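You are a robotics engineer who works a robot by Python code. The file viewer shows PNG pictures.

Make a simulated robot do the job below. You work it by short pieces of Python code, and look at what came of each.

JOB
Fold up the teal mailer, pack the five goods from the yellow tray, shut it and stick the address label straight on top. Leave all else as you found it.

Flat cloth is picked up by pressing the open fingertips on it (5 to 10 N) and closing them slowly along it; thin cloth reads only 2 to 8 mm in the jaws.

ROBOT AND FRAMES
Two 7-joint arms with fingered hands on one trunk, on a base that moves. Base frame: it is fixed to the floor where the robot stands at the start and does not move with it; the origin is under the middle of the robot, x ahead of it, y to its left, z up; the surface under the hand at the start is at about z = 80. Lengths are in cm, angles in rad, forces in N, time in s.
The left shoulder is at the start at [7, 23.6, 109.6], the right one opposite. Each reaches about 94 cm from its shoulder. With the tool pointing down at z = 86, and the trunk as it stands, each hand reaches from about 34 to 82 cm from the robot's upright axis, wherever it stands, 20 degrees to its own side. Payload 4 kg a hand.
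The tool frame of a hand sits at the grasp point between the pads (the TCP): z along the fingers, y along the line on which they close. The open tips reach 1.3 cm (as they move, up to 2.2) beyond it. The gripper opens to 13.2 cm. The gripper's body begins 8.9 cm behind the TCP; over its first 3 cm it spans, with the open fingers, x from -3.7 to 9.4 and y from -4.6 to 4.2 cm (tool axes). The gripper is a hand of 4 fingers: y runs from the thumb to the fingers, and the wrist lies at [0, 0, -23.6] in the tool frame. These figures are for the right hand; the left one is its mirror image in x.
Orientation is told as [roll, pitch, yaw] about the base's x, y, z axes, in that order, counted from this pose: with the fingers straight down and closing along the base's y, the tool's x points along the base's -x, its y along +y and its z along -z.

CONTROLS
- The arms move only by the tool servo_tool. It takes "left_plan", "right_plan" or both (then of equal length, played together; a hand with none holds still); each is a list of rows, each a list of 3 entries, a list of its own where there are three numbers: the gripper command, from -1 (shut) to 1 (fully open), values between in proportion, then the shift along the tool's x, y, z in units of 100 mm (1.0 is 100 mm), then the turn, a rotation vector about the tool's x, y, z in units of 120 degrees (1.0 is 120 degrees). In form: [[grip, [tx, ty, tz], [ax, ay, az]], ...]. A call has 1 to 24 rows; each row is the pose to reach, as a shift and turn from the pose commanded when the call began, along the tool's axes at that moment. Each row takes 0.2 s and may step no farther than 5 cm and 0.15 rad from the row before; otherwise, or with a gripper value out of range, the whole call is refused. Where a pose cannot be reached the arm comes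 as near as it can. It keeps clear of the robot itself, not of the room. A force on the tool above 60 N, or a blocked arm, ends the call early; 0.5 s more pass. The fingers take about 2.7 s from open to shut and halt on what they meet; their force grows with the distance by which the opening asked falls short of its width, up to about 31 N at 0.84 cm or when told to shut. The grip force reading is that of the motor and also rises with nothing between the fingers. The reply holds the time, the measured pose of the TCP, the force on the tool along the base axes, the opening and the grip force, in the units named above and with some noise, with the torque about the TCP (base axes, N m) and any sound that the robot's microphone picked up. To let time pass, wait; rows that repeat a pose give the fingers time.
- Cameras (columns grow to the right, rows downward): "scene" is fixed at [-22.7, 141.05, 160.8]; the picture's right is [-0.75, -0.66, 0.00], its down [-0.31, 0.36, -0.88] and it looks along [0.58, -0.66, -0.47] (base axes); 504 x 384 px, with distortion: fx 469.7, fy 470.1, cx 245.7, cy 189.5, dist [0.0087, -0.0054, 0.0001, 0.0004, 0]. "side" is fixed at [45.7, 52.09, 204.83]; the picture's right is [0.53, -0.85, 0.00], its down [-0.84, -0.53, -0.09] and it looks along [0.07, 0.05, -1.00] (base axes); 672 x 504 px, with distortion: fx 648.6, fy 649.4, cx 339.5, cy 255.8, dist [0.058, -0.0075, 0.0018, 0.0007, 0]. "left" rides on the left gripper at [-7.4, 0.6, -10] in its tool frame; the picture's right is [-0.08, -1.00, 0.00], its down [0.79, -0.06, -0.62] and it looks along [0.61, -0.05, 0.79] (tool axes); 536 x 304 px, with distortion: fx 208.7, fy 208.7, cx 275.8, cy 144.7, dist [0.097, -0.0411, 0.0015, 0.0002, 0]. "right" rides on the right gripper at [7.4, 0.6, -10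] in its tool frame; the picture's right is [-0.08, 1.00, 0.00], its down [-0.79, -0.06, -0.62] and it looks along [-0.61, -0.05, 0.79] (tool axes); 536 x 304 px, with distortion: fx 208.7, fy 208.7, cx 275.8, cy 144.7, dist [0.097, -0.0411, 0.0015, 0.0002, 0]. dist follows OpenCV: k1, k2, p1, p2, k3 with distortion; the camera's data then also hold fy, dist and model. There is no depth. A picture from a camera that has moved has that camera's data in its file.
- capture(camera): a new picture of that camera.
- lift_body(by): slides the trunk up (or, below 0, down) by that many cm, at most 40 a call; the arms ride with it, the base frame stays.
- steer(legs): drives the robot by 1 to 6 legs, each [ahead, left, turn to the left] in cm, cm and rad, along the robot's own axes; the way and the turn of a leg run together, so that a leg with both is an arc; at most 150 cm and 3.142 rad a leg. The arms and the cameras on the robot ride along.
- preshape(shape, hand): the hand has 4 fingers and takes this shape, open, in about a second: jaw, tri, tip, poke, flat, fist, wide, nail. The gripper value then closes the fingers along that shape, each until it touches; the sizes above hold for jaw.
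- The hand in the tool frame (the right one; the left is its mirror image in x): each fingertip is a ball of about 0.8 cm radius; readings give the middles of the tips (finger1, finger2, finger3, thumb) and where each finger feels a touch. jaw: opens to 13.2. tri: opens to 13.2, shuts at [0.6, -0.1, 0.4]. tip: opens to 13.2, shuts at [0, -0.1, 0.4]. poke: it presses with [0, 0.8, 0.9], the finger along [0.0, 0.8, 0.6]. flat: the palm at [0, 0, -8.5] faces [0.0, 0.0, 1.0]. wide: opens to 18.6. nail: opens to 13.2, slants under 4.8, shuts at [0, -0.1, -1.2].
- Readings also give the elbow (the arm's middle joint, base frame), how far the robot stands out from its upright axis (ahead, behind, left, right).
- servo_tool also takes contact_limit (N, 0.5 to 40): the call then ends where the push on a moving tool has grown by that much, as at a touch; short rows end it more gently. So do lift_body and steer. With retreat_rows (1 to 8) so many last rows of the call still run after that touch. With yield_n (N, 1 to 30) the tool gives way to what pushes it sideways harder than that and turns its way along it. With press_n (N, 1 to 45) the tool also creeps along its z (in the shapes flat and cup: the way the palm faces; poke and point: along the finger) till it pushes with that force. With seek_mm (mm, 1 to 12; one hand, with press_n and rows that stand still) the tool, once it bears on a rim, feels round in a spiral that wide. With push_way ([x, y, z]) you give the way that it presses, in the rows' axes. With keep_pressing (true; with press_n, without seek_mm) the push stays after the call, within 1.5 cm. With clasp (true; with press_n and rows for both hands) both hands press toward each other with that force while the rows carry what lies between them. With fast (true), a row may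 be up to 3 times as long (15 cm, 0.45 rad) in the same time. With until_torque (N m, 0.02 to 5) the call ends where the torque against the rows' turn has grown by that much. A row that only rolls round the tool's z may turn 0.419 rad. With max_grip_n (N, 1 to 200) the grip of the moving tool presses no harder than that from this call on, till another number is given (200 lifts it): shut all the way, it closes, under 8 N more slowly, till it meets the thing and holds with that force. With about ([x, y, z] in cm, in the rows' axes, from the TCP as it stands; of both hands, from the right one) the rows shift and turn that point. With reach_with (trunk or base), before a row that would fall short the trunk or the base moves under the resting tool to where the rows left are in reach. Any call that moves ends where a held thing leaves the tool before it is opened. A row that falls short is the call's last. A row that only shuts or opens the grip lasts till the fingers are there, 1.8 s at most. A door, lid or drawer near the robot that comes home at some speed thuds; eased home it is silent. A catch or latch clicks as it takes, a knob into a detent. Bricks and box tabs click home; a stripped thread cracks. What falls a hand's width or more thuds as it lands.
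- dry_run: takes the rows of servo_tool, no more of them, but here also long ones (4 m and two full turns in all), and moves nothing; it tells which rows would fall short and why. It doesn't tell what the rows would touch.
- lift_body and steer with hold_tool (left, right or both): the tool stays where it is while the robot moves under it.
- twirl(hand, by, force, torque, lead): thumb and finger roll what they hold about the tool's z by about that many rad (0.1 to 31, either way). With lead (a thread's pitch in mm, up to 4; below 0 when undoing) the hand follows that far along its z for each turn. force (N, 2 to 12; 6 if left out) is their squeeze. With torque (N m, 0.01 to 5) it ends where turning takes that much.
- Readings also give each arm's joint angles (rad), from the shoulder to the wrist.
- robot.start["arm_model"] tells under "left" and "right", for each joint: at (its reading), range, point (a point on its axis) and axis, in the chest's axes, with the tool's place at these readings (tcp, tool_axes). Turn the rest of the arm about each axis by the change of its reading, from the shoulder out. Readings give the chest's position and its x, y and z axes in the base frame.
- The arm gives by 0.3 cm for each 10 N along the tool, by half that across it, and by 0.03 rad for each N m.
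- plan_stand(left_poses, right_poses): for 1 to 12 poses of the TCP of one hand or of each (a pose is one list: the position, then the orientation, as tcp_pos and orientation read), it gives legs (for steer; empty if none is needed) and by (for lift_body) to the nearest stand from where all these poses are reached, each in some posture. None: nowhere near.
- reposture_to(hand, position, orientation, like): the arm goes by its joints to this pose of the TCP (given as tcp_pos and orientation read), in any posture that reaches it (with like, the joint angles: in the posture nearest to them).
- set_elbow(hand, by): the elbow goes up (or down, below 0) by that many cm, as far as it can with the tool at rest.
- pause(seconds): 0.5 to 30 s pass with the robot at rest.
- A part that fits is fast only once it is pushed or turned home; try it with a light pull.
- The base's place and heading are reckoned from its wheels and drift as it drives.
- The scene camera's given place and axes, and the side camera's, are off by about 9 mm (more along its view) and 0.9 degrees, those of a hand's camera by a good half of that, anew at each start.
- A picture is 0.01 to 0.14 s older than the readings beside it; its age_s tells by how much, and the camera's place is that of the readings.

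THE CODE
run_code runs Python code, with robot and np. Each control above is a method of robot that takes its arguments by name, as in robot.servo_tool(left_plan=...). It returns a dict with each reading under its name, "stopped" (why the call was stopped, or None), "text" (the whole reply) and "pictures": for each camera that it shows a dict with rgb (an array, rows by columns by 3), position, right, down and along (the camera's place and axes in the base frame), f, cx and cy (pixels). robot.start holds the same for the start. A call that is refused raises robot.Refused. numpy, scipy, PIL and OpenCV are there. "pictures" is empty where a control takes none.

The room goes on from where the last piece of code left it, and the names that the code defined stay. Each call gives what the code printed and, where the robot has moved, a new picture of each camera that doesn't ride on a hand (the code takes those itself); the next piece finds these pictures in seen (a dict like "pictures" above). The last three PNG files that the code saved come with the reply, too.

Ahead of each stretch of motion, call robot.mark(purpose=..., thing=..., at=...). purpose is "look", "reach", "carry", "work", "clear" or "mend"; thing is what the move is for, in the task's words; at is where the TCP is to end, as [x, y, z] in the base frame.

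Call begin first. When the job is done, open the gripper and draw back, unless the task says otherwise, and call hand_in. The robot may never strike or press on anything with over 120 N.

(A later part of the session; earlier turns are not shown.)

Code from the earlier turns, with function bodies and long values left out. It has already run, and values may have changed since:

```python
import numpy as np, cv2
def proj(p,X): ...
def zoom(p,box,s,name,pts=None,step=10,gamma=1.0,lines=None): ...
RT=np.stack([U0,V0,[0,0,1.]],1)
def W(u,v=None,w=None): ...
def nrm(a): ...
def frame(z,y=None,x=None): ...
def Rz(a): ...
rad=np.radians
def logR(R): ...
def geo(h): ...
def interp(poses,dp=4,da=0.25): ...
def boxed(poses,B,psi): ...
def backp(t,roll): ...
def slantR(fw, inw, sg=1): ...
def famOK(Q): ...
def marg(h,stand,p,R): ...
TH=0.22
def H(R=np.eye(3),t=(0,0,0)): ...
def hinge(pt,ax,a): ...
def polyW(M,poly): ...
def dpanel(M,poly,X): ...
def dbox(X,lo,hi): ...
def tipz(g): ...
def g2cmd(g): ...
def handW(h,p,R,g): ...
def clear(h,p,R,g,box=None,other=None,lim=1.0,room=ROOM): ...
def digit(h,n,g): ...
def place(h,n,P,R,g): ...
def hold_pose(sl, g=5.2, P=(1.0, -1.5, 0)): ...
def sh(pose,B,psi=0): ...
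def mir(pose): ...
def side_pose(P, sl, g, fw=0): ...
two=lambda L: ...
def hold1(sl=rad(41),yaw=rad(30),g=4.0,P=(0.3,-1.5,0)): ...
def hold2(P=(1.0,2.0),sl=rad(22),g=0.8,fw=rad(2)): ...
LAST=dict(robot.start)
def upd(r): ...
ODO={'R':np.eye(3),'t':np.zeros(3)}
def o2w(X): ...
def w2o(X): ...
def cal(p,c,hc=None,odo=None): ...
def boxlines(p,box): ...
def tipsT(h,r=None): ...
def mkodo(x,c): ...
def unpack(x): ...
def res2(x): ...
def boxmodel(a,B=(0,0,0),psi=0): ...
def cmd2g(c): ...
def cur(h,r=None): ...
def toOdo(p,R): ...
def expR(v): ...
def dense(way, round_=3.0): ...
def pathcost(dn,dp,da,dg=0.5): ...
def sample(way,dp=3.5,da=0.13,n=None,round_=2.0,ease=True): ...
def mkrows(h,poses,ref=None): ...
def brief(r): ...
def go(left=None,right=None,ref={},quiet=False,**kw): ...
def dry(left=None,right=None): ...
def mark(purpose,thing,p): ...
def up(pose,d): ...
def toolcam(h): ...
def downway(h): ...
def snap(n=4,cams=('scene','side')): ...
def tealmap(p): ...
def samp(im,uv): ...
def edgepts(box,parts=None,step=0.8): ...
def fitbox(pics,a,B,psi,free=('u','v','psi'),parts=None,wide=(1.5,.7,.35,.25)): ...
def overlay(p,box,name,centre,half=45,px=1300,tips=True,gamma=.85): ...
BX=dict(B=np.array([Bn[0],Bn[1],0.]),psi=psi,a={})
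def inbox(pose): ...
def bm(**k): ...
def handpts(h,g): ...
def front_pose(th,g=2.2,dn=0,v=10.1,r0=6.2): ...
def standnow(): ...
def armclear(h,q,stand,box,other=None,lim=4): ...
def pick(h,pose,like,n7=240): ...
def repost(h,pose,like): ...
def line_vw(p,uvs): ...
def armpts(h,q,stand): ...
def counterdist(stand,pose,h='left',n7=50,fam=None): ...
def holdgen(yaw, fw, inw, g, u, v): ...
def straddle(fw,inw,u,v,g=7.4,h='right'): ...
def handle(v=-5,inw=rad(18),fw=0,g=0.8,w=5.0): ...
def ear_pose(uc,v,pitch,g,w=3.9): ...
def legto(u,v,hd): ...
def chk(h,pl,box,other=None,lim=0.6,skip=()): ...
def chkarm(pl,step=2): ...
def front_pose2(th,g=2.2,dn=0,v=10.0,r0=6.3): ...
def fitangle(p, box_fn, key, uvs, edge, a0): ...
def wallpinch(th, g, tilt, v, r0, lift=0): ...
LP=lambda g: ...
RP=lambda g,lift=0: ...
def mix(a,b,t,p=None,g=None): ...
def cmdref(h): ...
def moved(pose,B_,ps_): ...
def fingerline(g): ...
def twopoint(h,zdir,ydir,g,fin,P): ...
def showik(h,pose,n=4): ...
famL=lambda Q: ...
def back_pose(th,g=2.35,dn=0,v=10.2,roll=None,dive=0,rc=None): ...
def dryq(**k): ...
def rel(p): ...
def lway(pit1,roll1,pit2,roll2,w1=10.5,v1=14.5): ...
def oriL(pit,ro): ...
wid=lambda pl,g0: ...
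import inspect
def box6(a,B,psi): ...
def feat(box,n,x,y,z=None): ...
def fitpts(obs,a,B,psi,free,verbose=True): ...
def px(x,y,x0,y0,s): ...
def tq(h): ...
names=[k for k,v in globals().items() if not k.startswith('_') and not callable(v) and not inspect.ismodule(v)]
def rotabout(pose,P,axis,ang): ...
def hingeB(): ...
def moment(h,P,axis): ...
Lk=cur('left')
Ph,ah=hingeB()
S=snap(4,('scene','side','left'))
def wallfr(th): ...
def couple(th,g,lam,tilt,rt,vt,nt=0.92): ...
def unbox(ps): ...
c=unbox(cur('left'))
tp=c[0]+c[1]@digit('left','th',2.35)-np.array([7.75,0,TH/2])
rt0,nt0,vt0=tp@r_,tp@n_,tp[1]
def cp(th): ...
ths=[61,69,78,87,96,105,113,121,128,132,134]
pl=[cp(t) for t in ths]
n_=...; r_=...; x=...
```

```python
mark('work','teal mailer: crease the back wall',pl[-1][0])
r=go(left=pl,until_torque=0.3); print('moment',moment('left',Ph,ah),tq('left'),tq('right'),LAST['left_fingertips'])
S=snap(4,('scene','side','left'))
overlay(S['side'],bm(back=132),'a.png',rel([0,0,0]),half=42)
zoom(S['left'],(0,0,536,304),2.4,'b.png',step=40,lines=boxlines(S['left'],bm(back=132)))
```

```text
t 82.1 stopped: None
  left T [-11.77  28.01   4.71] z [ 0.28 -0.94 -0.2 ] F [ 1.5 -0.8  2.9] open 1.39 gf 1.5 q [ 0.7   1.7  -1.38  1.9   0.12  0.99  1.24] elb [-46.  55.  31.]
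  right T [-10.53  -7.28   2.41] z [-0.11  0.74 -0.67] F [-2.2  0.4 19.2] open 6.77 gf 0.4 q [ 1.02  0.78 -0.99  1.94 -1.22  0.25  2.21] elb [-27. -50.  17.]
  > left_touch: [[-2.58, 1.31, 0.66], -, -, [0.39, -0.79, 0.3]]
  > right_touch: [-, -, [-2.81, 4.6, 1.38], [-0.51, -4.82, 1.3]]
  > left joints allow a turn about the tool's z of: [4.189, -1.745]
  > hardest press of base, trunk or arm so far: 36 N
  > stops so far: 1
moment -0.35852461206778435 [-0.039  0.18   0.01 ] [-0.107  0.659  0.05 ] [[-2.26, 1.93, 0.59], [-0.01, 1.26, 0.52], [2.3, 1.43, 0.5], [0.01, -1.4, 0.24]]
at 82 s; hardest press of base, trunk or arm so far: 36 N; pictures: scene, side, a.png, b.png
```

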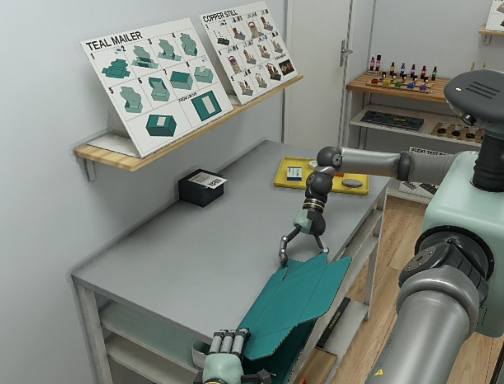

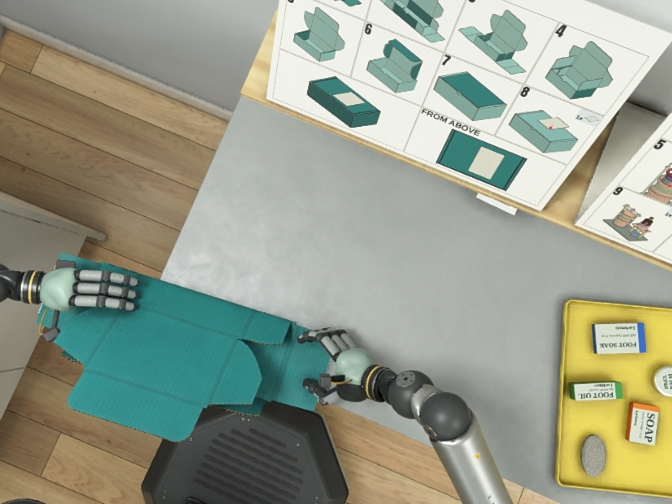

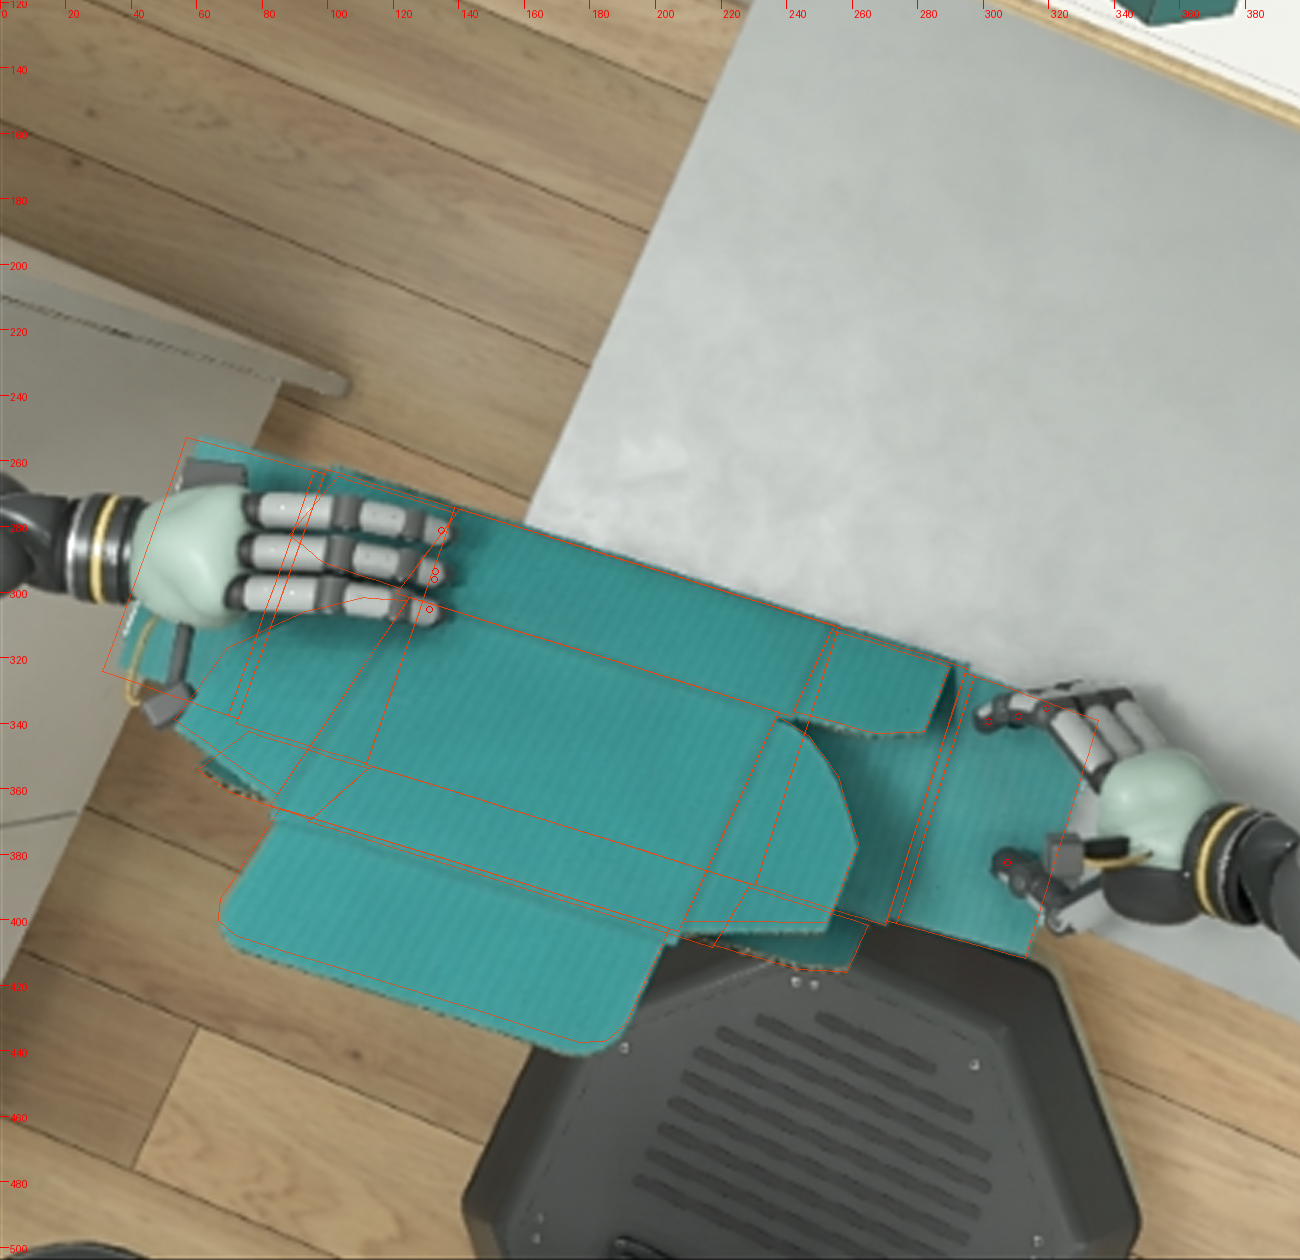

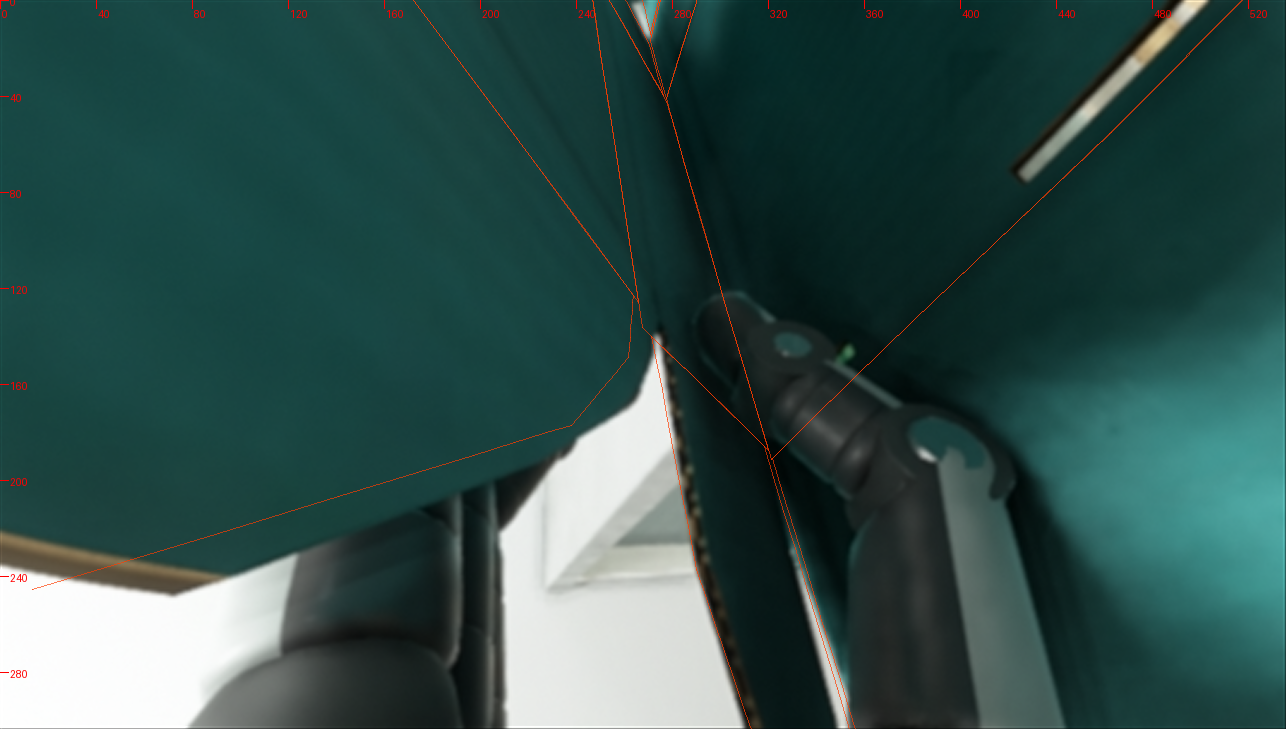

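```python
def touch(h,R,g,panel,digits,xy,gap=0,side=-1,ref=None):
    # R in T; the closest of the digits touches the panel's outer (side -1) or inner face; xy = place of ref digit in the flat blank's coordinates
    M=panel[0]; n=M[:3,2]*side
    ds=[R@digit(h,k,g) for k in digits]; d=min(ds,key=lambda d:d@n); rf=R@digit(h,ref or digits[0],g)
    P=M[:3,:3]@np.array([xy[0],xy[1],TH/2])+M[:3,3]
    return (P-(rf-n*(rf@n))+n*(0.8+TH/2+gap-d@n),R,g)
def Rb(R): return Rz(BX['psi'])@R
F3=('fc','fm','fo')
def fcpose(th,g,lam,tilt,r,v,gap=0):
    return touch('left',Rb(couple(th,g,lam,tilt,0,0)[1]),g,bm(back=th)['back'],F3,(7.75+r,v),gap)
RE=Rb(frame([0,-np.cos(rad(12)),-np.sin(rad(12))],y=[1,0,0]))
earB0=touch('left',RE,3.2,bm(back=62)['earBL'],F3,(7.75+5.9,16.9),.3)
way=[cur('left'),cp(120),cp(105),cp(92),fcpose(76,2.7,33,11,7.6,10.0),touch('left',RE,3.2,bm(back=61)['back'],F3,(7.75+6.2,12.0),.1),earB0]
pl=sample(way,dp=3.0,da=.125,round_=1.0); print(len(pl),dryq(left=pl)); chkarm(pl)
for ps in pl:
    # wall angle at which the fingers touch
    c=unbox(ps); a=[np.degrees(np.arctan2((x:=c[0]+c[1]@digit('left',k,c[2])-np.array([7.75,0,TH/2]))[2],x[0])+s*np.arcsin(.91/np.hypot(x[0],x[2]))) for k,s in (('fc',1),('th',-1))]
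    print(np.round(a,0),c[0].round(1),round(c[2],2),[z for z in clear('left',*ps,bm(back=max(a[0],65),lid=2),lim=.3) if not z[1].startswith('fc')])
```

```text
14 every row is in reach
counter clearance (any elbow) [5.0, 4.3, 3.8, 3.8, 5.3, 4.3, 0.9]
[134. 131.] [ 4.3 10.5  4.9] 1.46 [(-0.3, 'thT', 'back'), (0.1, 'th', 'back'), (0.2, 'th', 'earBL'), (0.2, 'th', 'sideL')]
[127. 123.] [ 4.9 10.5  5.3] 1.47 [(-0.3, 'thT', 'back'), (0.1, 'th', 'back'), (0.2, 'th', 'earBL')]
[118. 115.] [ 5.7 10.5  5.7] 1.54 [(-0.3, 'thT', 'back'), (0.1, 'th', 'back'), (0.2, 'th', 'earBL')]
[108. 105.] [ 6.7 10.4  6.1] 1.67 [(-0.3, 'thT', 'back'), (0.1, 'th', 'back'), (0.3, 'th', 'earBL')]
[99. 96.] [ 7.7 10.4  6.3] 1.8 [(-0.3, 'thT', 'back'), (0.1, 'th', 'back'), (0.3, 'th', 'earBL')]
[92. 93.] [ 8.3 10.5  6.1] 1.99 [(0.0, 'thT', 'back')]
[88. 96.] [ 8.4 10.7  5.5] 2.22 []
[ 82. 100.] [ 8.6 10.9  4.9] 2.45 []
[ 76. 105.] [ 8.7 11.2  4.4] 2.69 []
[ 71. 111.] [ 8.6 11.8  3.9] 2.87 []
[ 66. 117.] [ 8.5 12.4  3.4] 3.04 []
[ 60. 122.] [ 8.4 13.5  2.9] 3.2 [(-0.3, 'pod', 'innerL')]
[ 59. 124.] [ 8.4 16.4  2.7] 3.2 [(-0.4, 'pod', 'innerL')]
[ 59. 124.] [ 8.4 17.9  2.6] 3.2 []
at 82 s; hardest press of base, trunk or arm so far: 36 N; pictures: scene, side
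```

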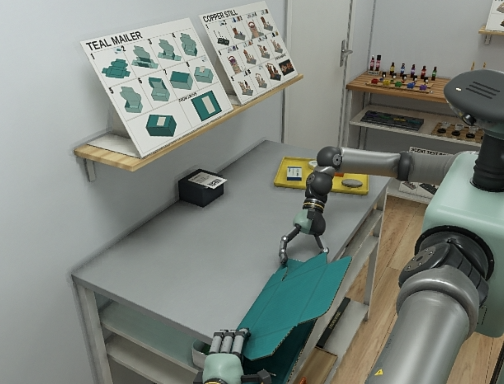

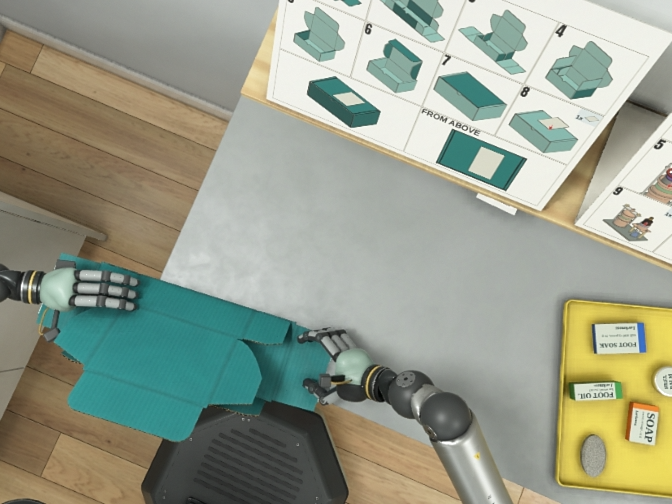

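```python
def earR(pitch,yaw=0): return Rb(Rz(rad(yaw))@frame([0,-np.cos(rad(pitch)),-np.sin(rad(pitch))],y=[1,0,0]))
RE=earR(27,3)
earB0=touch('left',RE,3.2,bm(back=62)['earBL'],F3,(7.75+5.8,16.4),.2)
way=[cur('left'),cp(120),cp(105),cp(92),fcpose(76,2.7,33,16,7.4,10.0),touch('left',earR(24,2),3.2,bm(back=62)['back'],F3,(7.75+6.1,11.8),.1),earB0]
pl=sample(way,dp=3.0,da=.125,round_=1.0); print(len(pl),dryq(left=pl)); chkarm(pl,1)
bad=[]
for ps in pl:
    c=unbox(ps); a=[np.degrees(np.arctan2((x:=c[0]+c[1]@digit('left',k,c[2])-np.array([7.75,0,TH/2]))[2],x[0])+s*np.arcsin(.91/np.hypot(x[0],x[2]))) for k,s in (('fc',1),('th',-1))]
    z=[z for z in clear('left',*ps,bm(back=max(a[0],66),lid=2),lim=.3) if not z[1].startswith('fcT') and not z[1].startswith('th')]; print(np.round(a,0),c[0].round(1),z); bad+=[y for y in z if y[0]<-.15]
if not bad:
    mark('reach','teal mailer: back left ear',pl[-1][0])
    r=go(left=pl); print(tq('left'))
    S=snap(4,('scene','side','left'))
    a_,B_,ps_=fitbox([S['side'],S['scene']],{'front':70,'back':66,'lid':3},BX['B'],BX['psi'],free=('u','v','psi','back','lid'),parts=['lid','tuck','dustR','innerL','sideL','sideR','innerR','front','earFR','earBR']); print(a_,B_,np.degrees(ps_))
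    overlay(S['side'],boxmodel(a_,B_,ps_),'a.png',rel([0,0,0]),half=42)
    zoom(S['left'],(0,0,536,304),2.4,'b.png',step=40,lines=boxlines(S['left'],boxmodel(a_,B_,ps_)))
```

```text
14 every row is in reach
counter clearance (any elbow) [5.1, 4.1, 4.4, 3.6, 3.9, 3.0, 3.7, 3.5, 3.9, 3.5, 4.1, 4.9, 3.5, 2.9]
[134. 130.] [ 4.3 10.5  4.9] []
[126. 123.] [ 5.  10.5  5.3] []
[117. 114.] [ 5.8 10.5  5.7] []
[107. 104.] [ 6.8 10.4  6.1] []
[97. 94.] [ 7.9 10.4  6.3] []
[91. 93.] [ 8.3 10.6  5.9] []
[87. 97.] [ 8.5 10.9  5.4] []
[ 81. 102.] [ 8.6 11.2  4.8] []
[ 75. 107.] [ 8.7 11.5  4.2] []
[ 71. 113.] [ 8.5 12.   3.8] [(0.3, 'fc', 'back'), (0.3, 'fc', 'earBL')]
[ 66. 118.] [ 8.4 12.6  3.5] [(0.2, 'fc', 'back'), (0.2, 'fc', 'earBL')]
[ 61. 122.] [ 8.3 13.3  3.1] []
[ 60. 124.] [ 8.2 16.2  3. ] []
[ 60. 125.] [ 8.2 17.7  2.9] []
t 85.4 stopped: None
  left T [-8.35 35.59  2.64] z [ 0.12 -0.89 -0.45] F [ 0.2 -1.  -0.1] open 4.75 gf 0.0 q [ 0.96  1.5  -1.2   1.51 -1.01  1.05  1.93] elb [-41.  55.  28.]
  right T [-10.53  -7.28   2.41] z [-0.11  0.74 -0.67] F [-2.6 -0.3 19.5] open 6.77 gf 0.7 q [ 1.02  0.78 -0.99  1.94 -1.22  0.25  2.21] elb [-27. -50.  17.]
  > right_touch: [-, -, [-2.82, 4.58, 1.42], [-0.67, -4.8, 1.28]]
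  > left joints allow a turn about the tool's z of: [4.887, -1.047]
  > hardest press of base, trunk or arm so far: 36 N
  > stops so far: 1
[ 0.005 -0.031  0.   ]
{'front': 70, 'back': np.float64(64.87666825406241), 'lid': np.float64(-2.8976749367785626)} [-14.289  17.036   0.   ] 5.07394671518489
at 85 s; hardest press of base, trunk or arm so far: 36 N; pictures: scene, side, a.png, b.png
```

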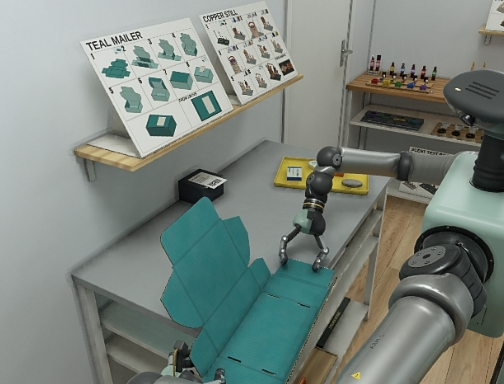

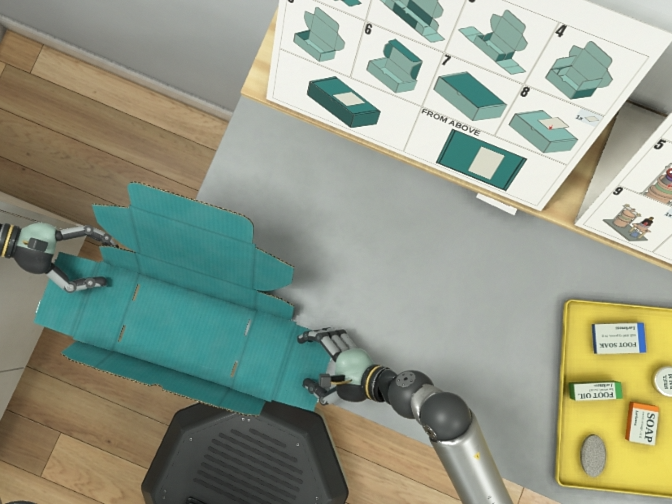

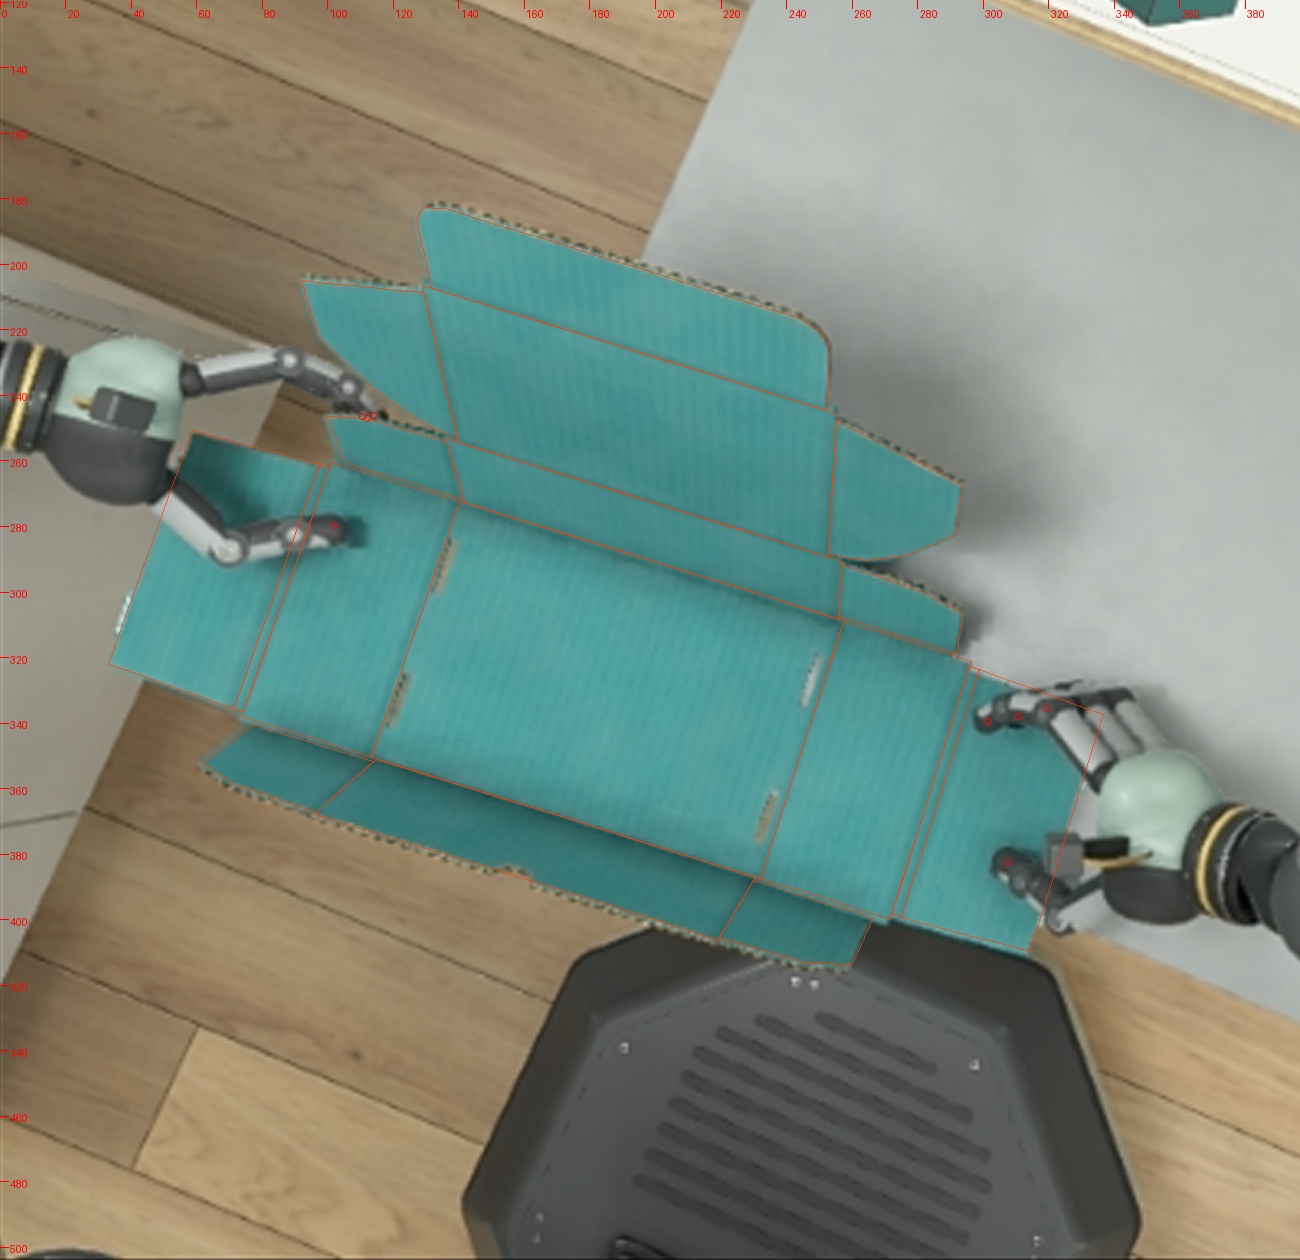

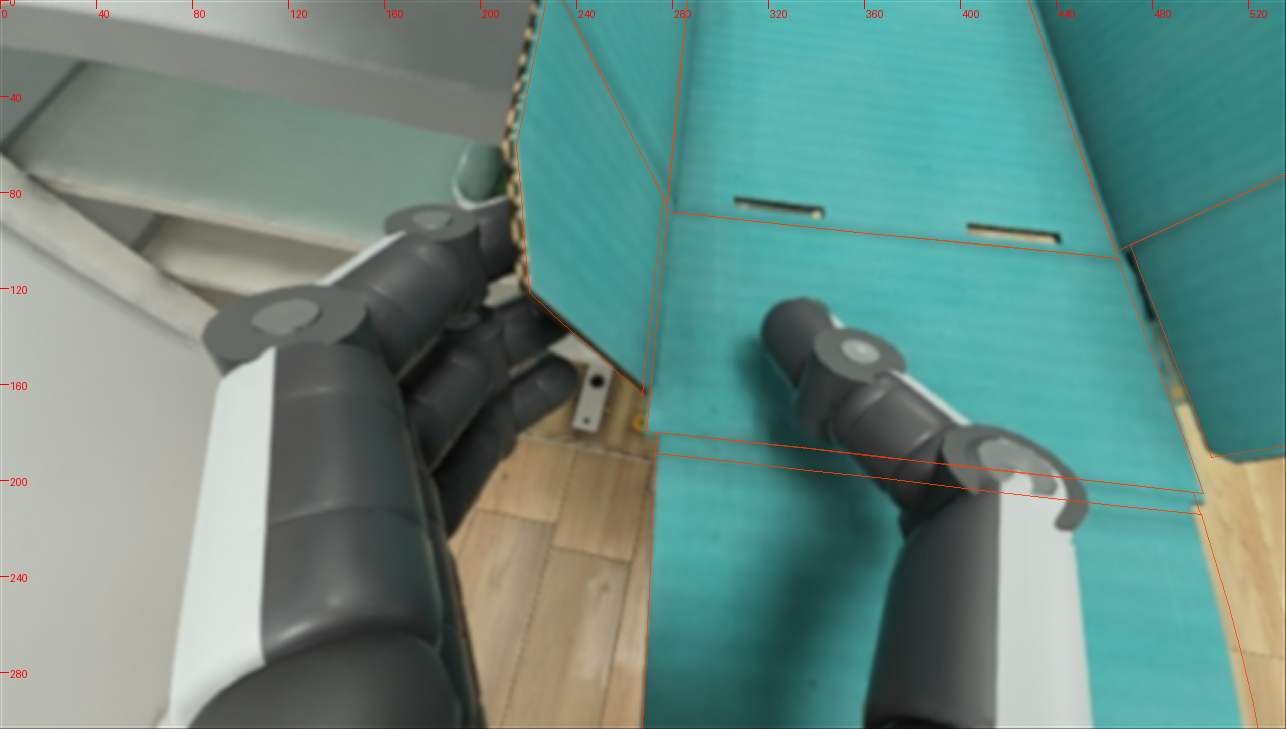

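```python
BX['B']=np.array([-14.65,17.15,0]); BX['psi']=rad(5.1); BX['a']={'front':69,'back':63,'lid':0}
c=cur('right'); print(c[1].round(3)); print(tipsT('right').round(2))
for t in LAST['right_touch']:
    if t: print((c[0]+c[1]@np.array(t)).round(2))
def holdpose(pitch,g,P,extra=0,yaw=0):
    p_,R_,g_=twopoint('right',Rz(rad(yaw))@np.array([0,np.cos(rad(pitch)),-np.sin(rad(pitch))]),Rz(rad(yaw))@np.array([1,0,0.]),g,'fo',P)
    return inbox(rotabout((p_,R_,g_),np.array([P[0],P[1],1.]),[0,1,0],rad(extra)))
for pit in (42,48,54):
    HR=holdpose(pit,3.2,(2.7,-3.0)); print(pit,HR[0].round(2),HR[1][:,1].round(3),clear('right',*HR,{k:v for k,v in bm().items() if k!='floor'},lim=1.2,room={})); showik('right',HR,3)
print(twopoint('right',[0,np.cos(rad(42)),-np.sin(rad(42))],[1,0,0],4.3,'fo',(0,0))[1].round(3))
```

```text
[[-0.331  0.937 -0.109]
 [ 0.606  0.3    0.737]
 [ 0.724  0.177 -0.667]]
[[ -7.44  -4.23   4.49]
 [ -6.65  -5.64   2.87]
 [ -5.67  -6.92   1.16]
 [-14.58  -8.24   1.29]]
[-5.46 -6.57  0.23]
[-14.95  -8.18   0.22]
42 [-12.02  14.79   2.27] [0.922 0.293 0.254] [(0.6, 'fo', 'back'), (0.9, 'foT', 'back')]
right [-12.   14.8   2.3] 16
     [ 0.82  0.08 -0.79  1.72 -1.46 -0.36  2.24] [-23. -28.   8.] [(3.0, 'arm', 'table')]
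     [ 1.48  0.32 -1.67  1.84 -0.65  0.05  2.6 ] [-16. -36.  27.] []
     [ 2.03  0.05 -2.39  1.87  0.14  0.13  3.  ] [-18. -28.  43.] []
48 [-12.03  14.91   2.22] [0.92  0.319 0.23 ] [(0.7, 'fo', 'back'), (0.9, 'foT', 'back')]
right [-12.   14.9   2.2] 13
     [ 1.04  0.14 -1.03  1.73 -1.34 -0.25  2.39] [-19. -30.  14.] []
     [ 1.6   0.25 -1.74  1.82 -0.68  0.07  2.7 ] [-16. -34.  30.] []
     [ 2.01  0.06 -2.27  1.85 -0.08  0.16  3.  ] [-17. -28.  43.] []
54 [-12.04  15.02   2.16] [0.918 0.341 0.204] [(0.7, 'fo', 'back'), (0.9, 'foT', 'back')]
right [-12.   15.    2.2] 12
     [ 2.27 -0.22 -2.54  1.82  0.25  0.2  -3.  ] [-22. -18.  49.] []
     [ 1.56  0.19 -1.63  1.77 -0.89  0.04  2.7 ] [-15. -31.  29.] []
     [ 2.    0.05 -2.16  1.82 -0.29  0.2   3.  ] [-17. -27.  43.] []
[[-0.253  0.967  0.011]
 [ 0.649  0.161  0.743]
 [ 0.717  0.195 -0.669]]
at 85 s; hardest press of base, trunk or arm so far: 36 N; pictures: none, as the robot has not moved
```

```python
HR=holdpose(44,3.1,(2.5,-3.5),extra=1.7)
R0=cmdref('right')
way=[R0,up(R0,[0,.8,2.0]),up(HR,[0,-1.2,2.3]),up(HR,.45)]
plR=sample(way,dp=3.8); print(len(plR),dryq(right=plR)); chk('right',plR[2:-1],bm(),handW('left',*cur('left')),lim=.8)
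mark('reach','teal mailer: hold the floor panel down',HR[0])
r=go(right=plR,ref={'right':R0},quiet=True)
mark('work','teal mailer: hold the floor panel down',HR[0])
c=cur('right'); r=go(right=[c,c],press_n=20,push_way=downway('right'),keep_pressing=True); print(tq('right'),tipsT('right').round(2))
S=snap(4,('side','left'))
overlay(S['side'],bm(),'a.png',rel([0,0,0]),half=36)
```

```text
8 every row is in reach
right 5 rows; near: []
t 88.4 stopped: None
  left T [-8.36 35.56  2.59] z [ 0.12 -0.89 -0.45] F [ 0.3 -0.5  0.5] open 4.74 gf 0.0 q [ 0.96  1.5  -1.2   1.51 -1.01  1.05  1.93] elb [-41.  55.  28.]
  right T [-12.04  14.23   2.44] z [-0.06  0.72 -0.69] F [ 0.2 -3.1 21.3] open 4.41 gf 0.0 q [ 1.11  0.26 -1.16  1.8  -1.14 -0.13  2.41] elb [-18. -34.  15.]
  > left_mean force: [-0.31, -0.06, -0.01]
  > right_mean force: [0.18, -2.75, 15.95]
  > right_touch: [-, -, [-2.82, 2.97, 1.38], [-0.55, -3.39, 1.38]]
  > right joints allow a turn about the tool's z of: [0.698, -6.109]
  > hardest press of base, trunk or arm so far: 36 N
  > stops so far: 1
[-0.116  0.203  0.01 ] [[-10.05  16.93   4.37]
 [ -9.17  15.59   2.88]
 [ -8.4   13.97   1.19]
 [-14.96  13.54   1.48]]
at 88 s; hardest press of base, trunk or arm so far: 36 N; pictures: scene, side, a.png
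```

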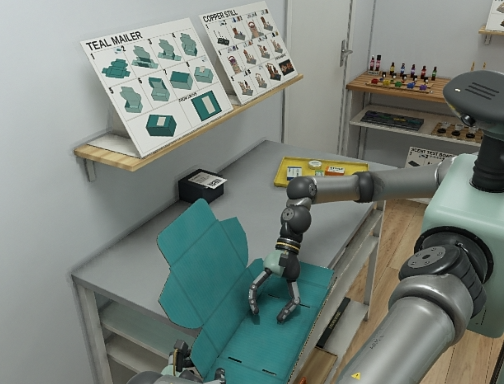

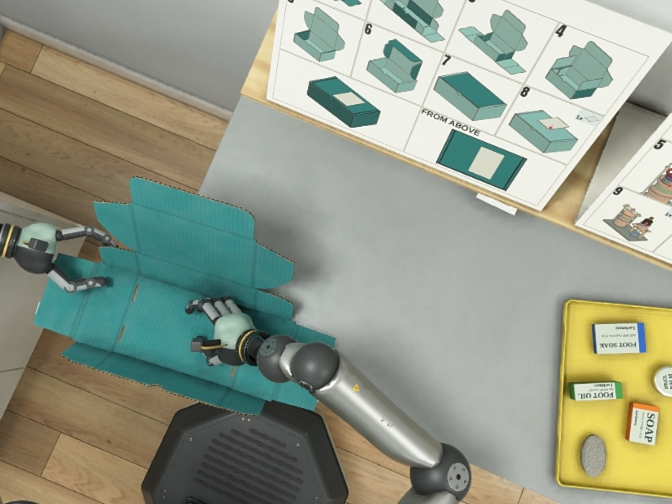

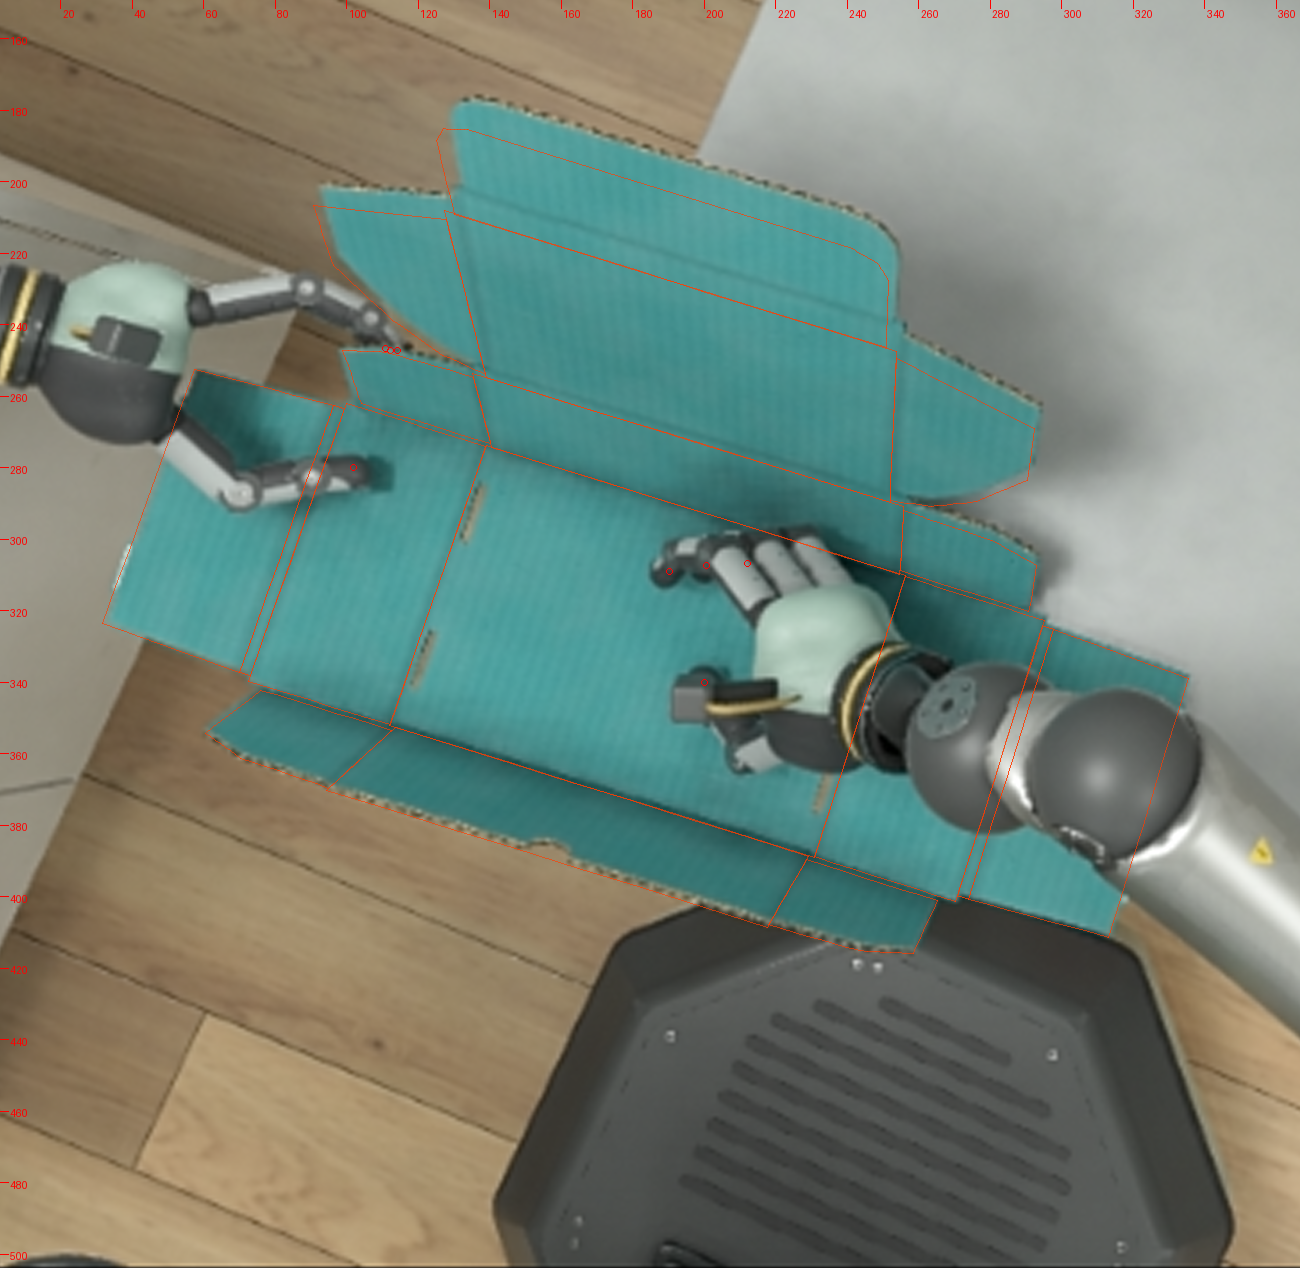

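```python
BX['a']={'front':69,'back':62,'lid':-3}
def earBL(al,pitch=None,r=None,d=None,g=3.2,gap=0):
    pitch=np.interp(al,[10,90],[27,42]) if pitch is None else pitch
    r=np.interp(al,[0,80],[5.8,5.2]) if r is None else r; d=np.interp(al,[0,60,110],[5.0,5.3,4.8]) if d is None else d
    return touch('left',earR(pitch,3),g,bm(earBL=al)['earBL'],F3,(7.75+r,11.48+d),gap)
als=[8,26,46,66,86,106,124,137,143]
pl=[earBL(a) for a in als]; print(dryq(left=pl)); chkarm(pl)
chk('left',pl,lambda i:bm(earBL=als[i]),handW('right',*cur('right')),lim=.6)
mark('work','teal mailer: fold the back left ear in',pl[-1][0])
r=go(left=pl); print(tq('left'),LAST['left_fingertips'])
S=snap(4,('side','left'))
overlay(S['side'],bm(earBL=138),'a.png',rel([0,8,0]),half=24)
zoom(S['left'],(0,0,536,304),2.4,'b.png',step=40,lines=boxlines(S['left'],bm(earBL=138)))
```

```text
every row is in reach
counter clearance (any elbow) [3.0, 7.2, 12.7, 13.4, 11.3]
left 9 rows; near: [(-0.0, 0, 'fcT', 'earBL'), (0.2, 0, 'fc', 'earBL'), (0.3, 8, 'fmT', 'earBL'), (0.5, 8, 'fm', 'earBL')]
t 90.6 stopped: None
  left T [-11.55  27.23   5.12] z [ 0.1  -0.73 -0.67] F [-0.2 -0.3  1.2] open 4.71 gf 0.1 q [ 1.01  1.62 -1.1   2.01 -0.94  0.66  2.33] elb [-45.  55.  31.]
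  right T [-11.88  14.31   2.53] z [-0.06  0.72 -0.69] F [ 2.3 -2.  19.9] open 4.6 gf 0.1 q [ 1.11  0.26 -1.16  1.79 -1.14 -0.13  2.41] elb [-19. -34.  15.]
  > left_touch: [[-2.74, 3.23, 1.52], -, -, -]
  > right_touch: [-, -, [-2.81, 3.13, 1.51], [-0.59, -3.51, 1.42]]
  > left joints allow a turn about the tool's z of: [5.236, -0.524]
  > hardest press of base, trunk or arm so far: 36 N
  > stops so far: 1
[-0.02   0.003  0.02 ] [[-2.25, 3.17, 0.59], [0.1, 3.22, 0.51], [2.34, 3.23, 0.52], [0.0, -3.2, 0.39]]
at 91 s; hardest press of base, trunk or arm so far: 36 N; pictures: scene, side, a.png, b.png
```

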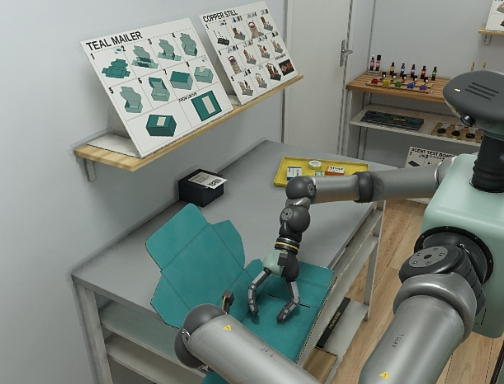

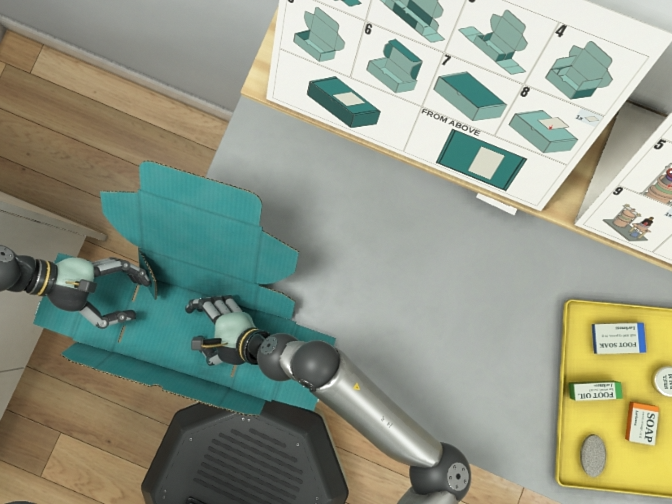

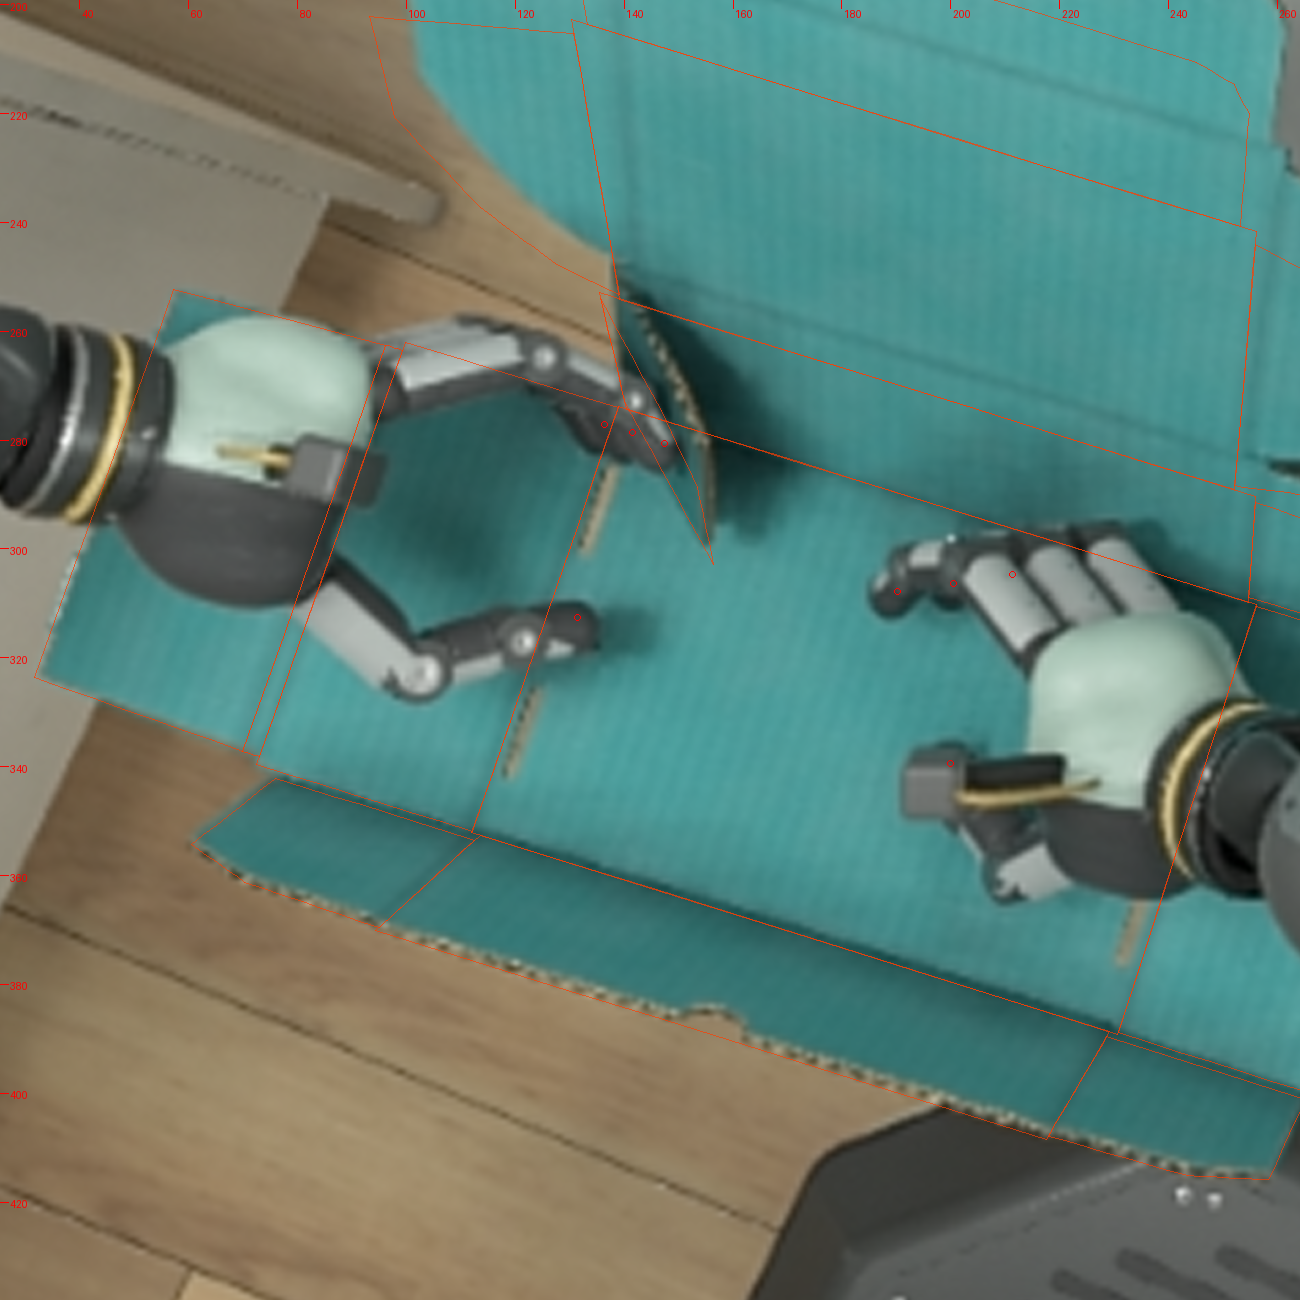

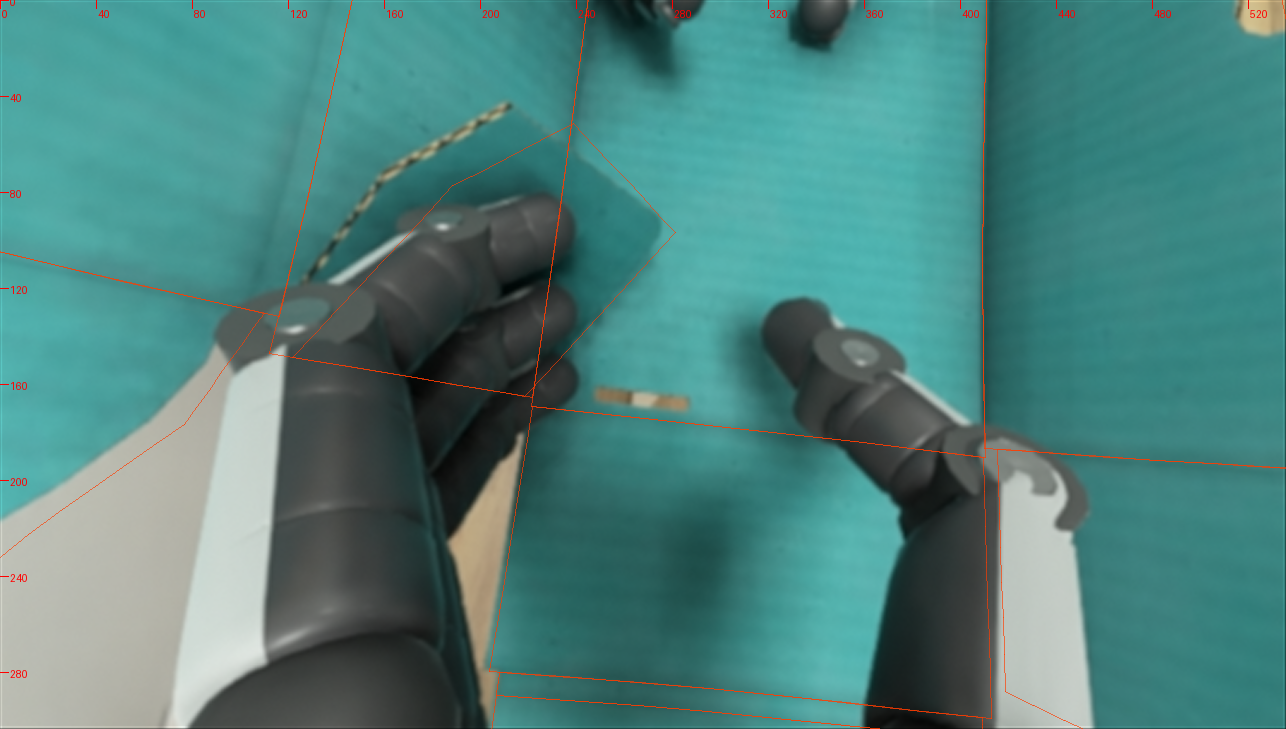

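```python
lc=S['left']; sd=S['side']
obs=[(lc,('earBL',13.68,18.7,0.1),(511/2.4,104/2.4)),(lc,('earBL',14.9,16.2,.1),(382/2.4,178/2.4)),(lc,('earBL',8.15,18.7,0),(662/2.4,227/2.4)),(lc,('floor',4.06,11.2),(643/2.4,399/2.4))]
def ovpx(p,centre,half,x,y,pxs=1300):
    c=proj(p,W(centre))[0]; s=p['f']/np.linalg.norm(W(centre)-p['position'])*half
    Hh,Ww=p['rgb'].shape[:2]; bx=(max(0,c[0]-s),max(0,c[1]-s),min(Ww,c[0]+s),min(Hh,c[1]+s)); k=pxs/max(bx[2]-bx[0],bx[3]-bx[1])
    return (bx[0]+x/k,bx[1]+y/k)
o=lambda x,y:ovpx(sd,rel([0,8,0]),24,x,y)
obs+=[(sd,('earBL',8.15,18.7,.1),o(708,548)),(sd,('earBL',13.68,18.7,.1),o(712,488)),(sd,('lid',15.55,10.75),o(632,268)),(sd,('floor',-4.06,11.2),o(524,730)),(sd,('floor',4.06,11.2),o(599,510)),(sd,('floor',-4.06,-11.2),o(1134,922))]
a_,B_,ps_=fitpts(obs,dict(BX['a'],earBL=138),BX['B'],BX['psi'],['u','v','psi','back','earBL'])
```

```text
{'u': -14.6, 'v': 17.12, 'psi': 4.81, 'back': 52.56, 'earBL': 137.29}
[[-0.8, 1.6], [1.4, 0.2], [0.1, -1.4], [-1.3, -0.1], [0.8, 0.3], [-0.7, -6.9], [1.3, 0.5], [-0.1, 0.5], [0.4, -0.1], [0.2, 0.8]]
at 91 s; hardest press of base, trunk or arm so far: 36 N; pictures: none, as the robot has not moved
```

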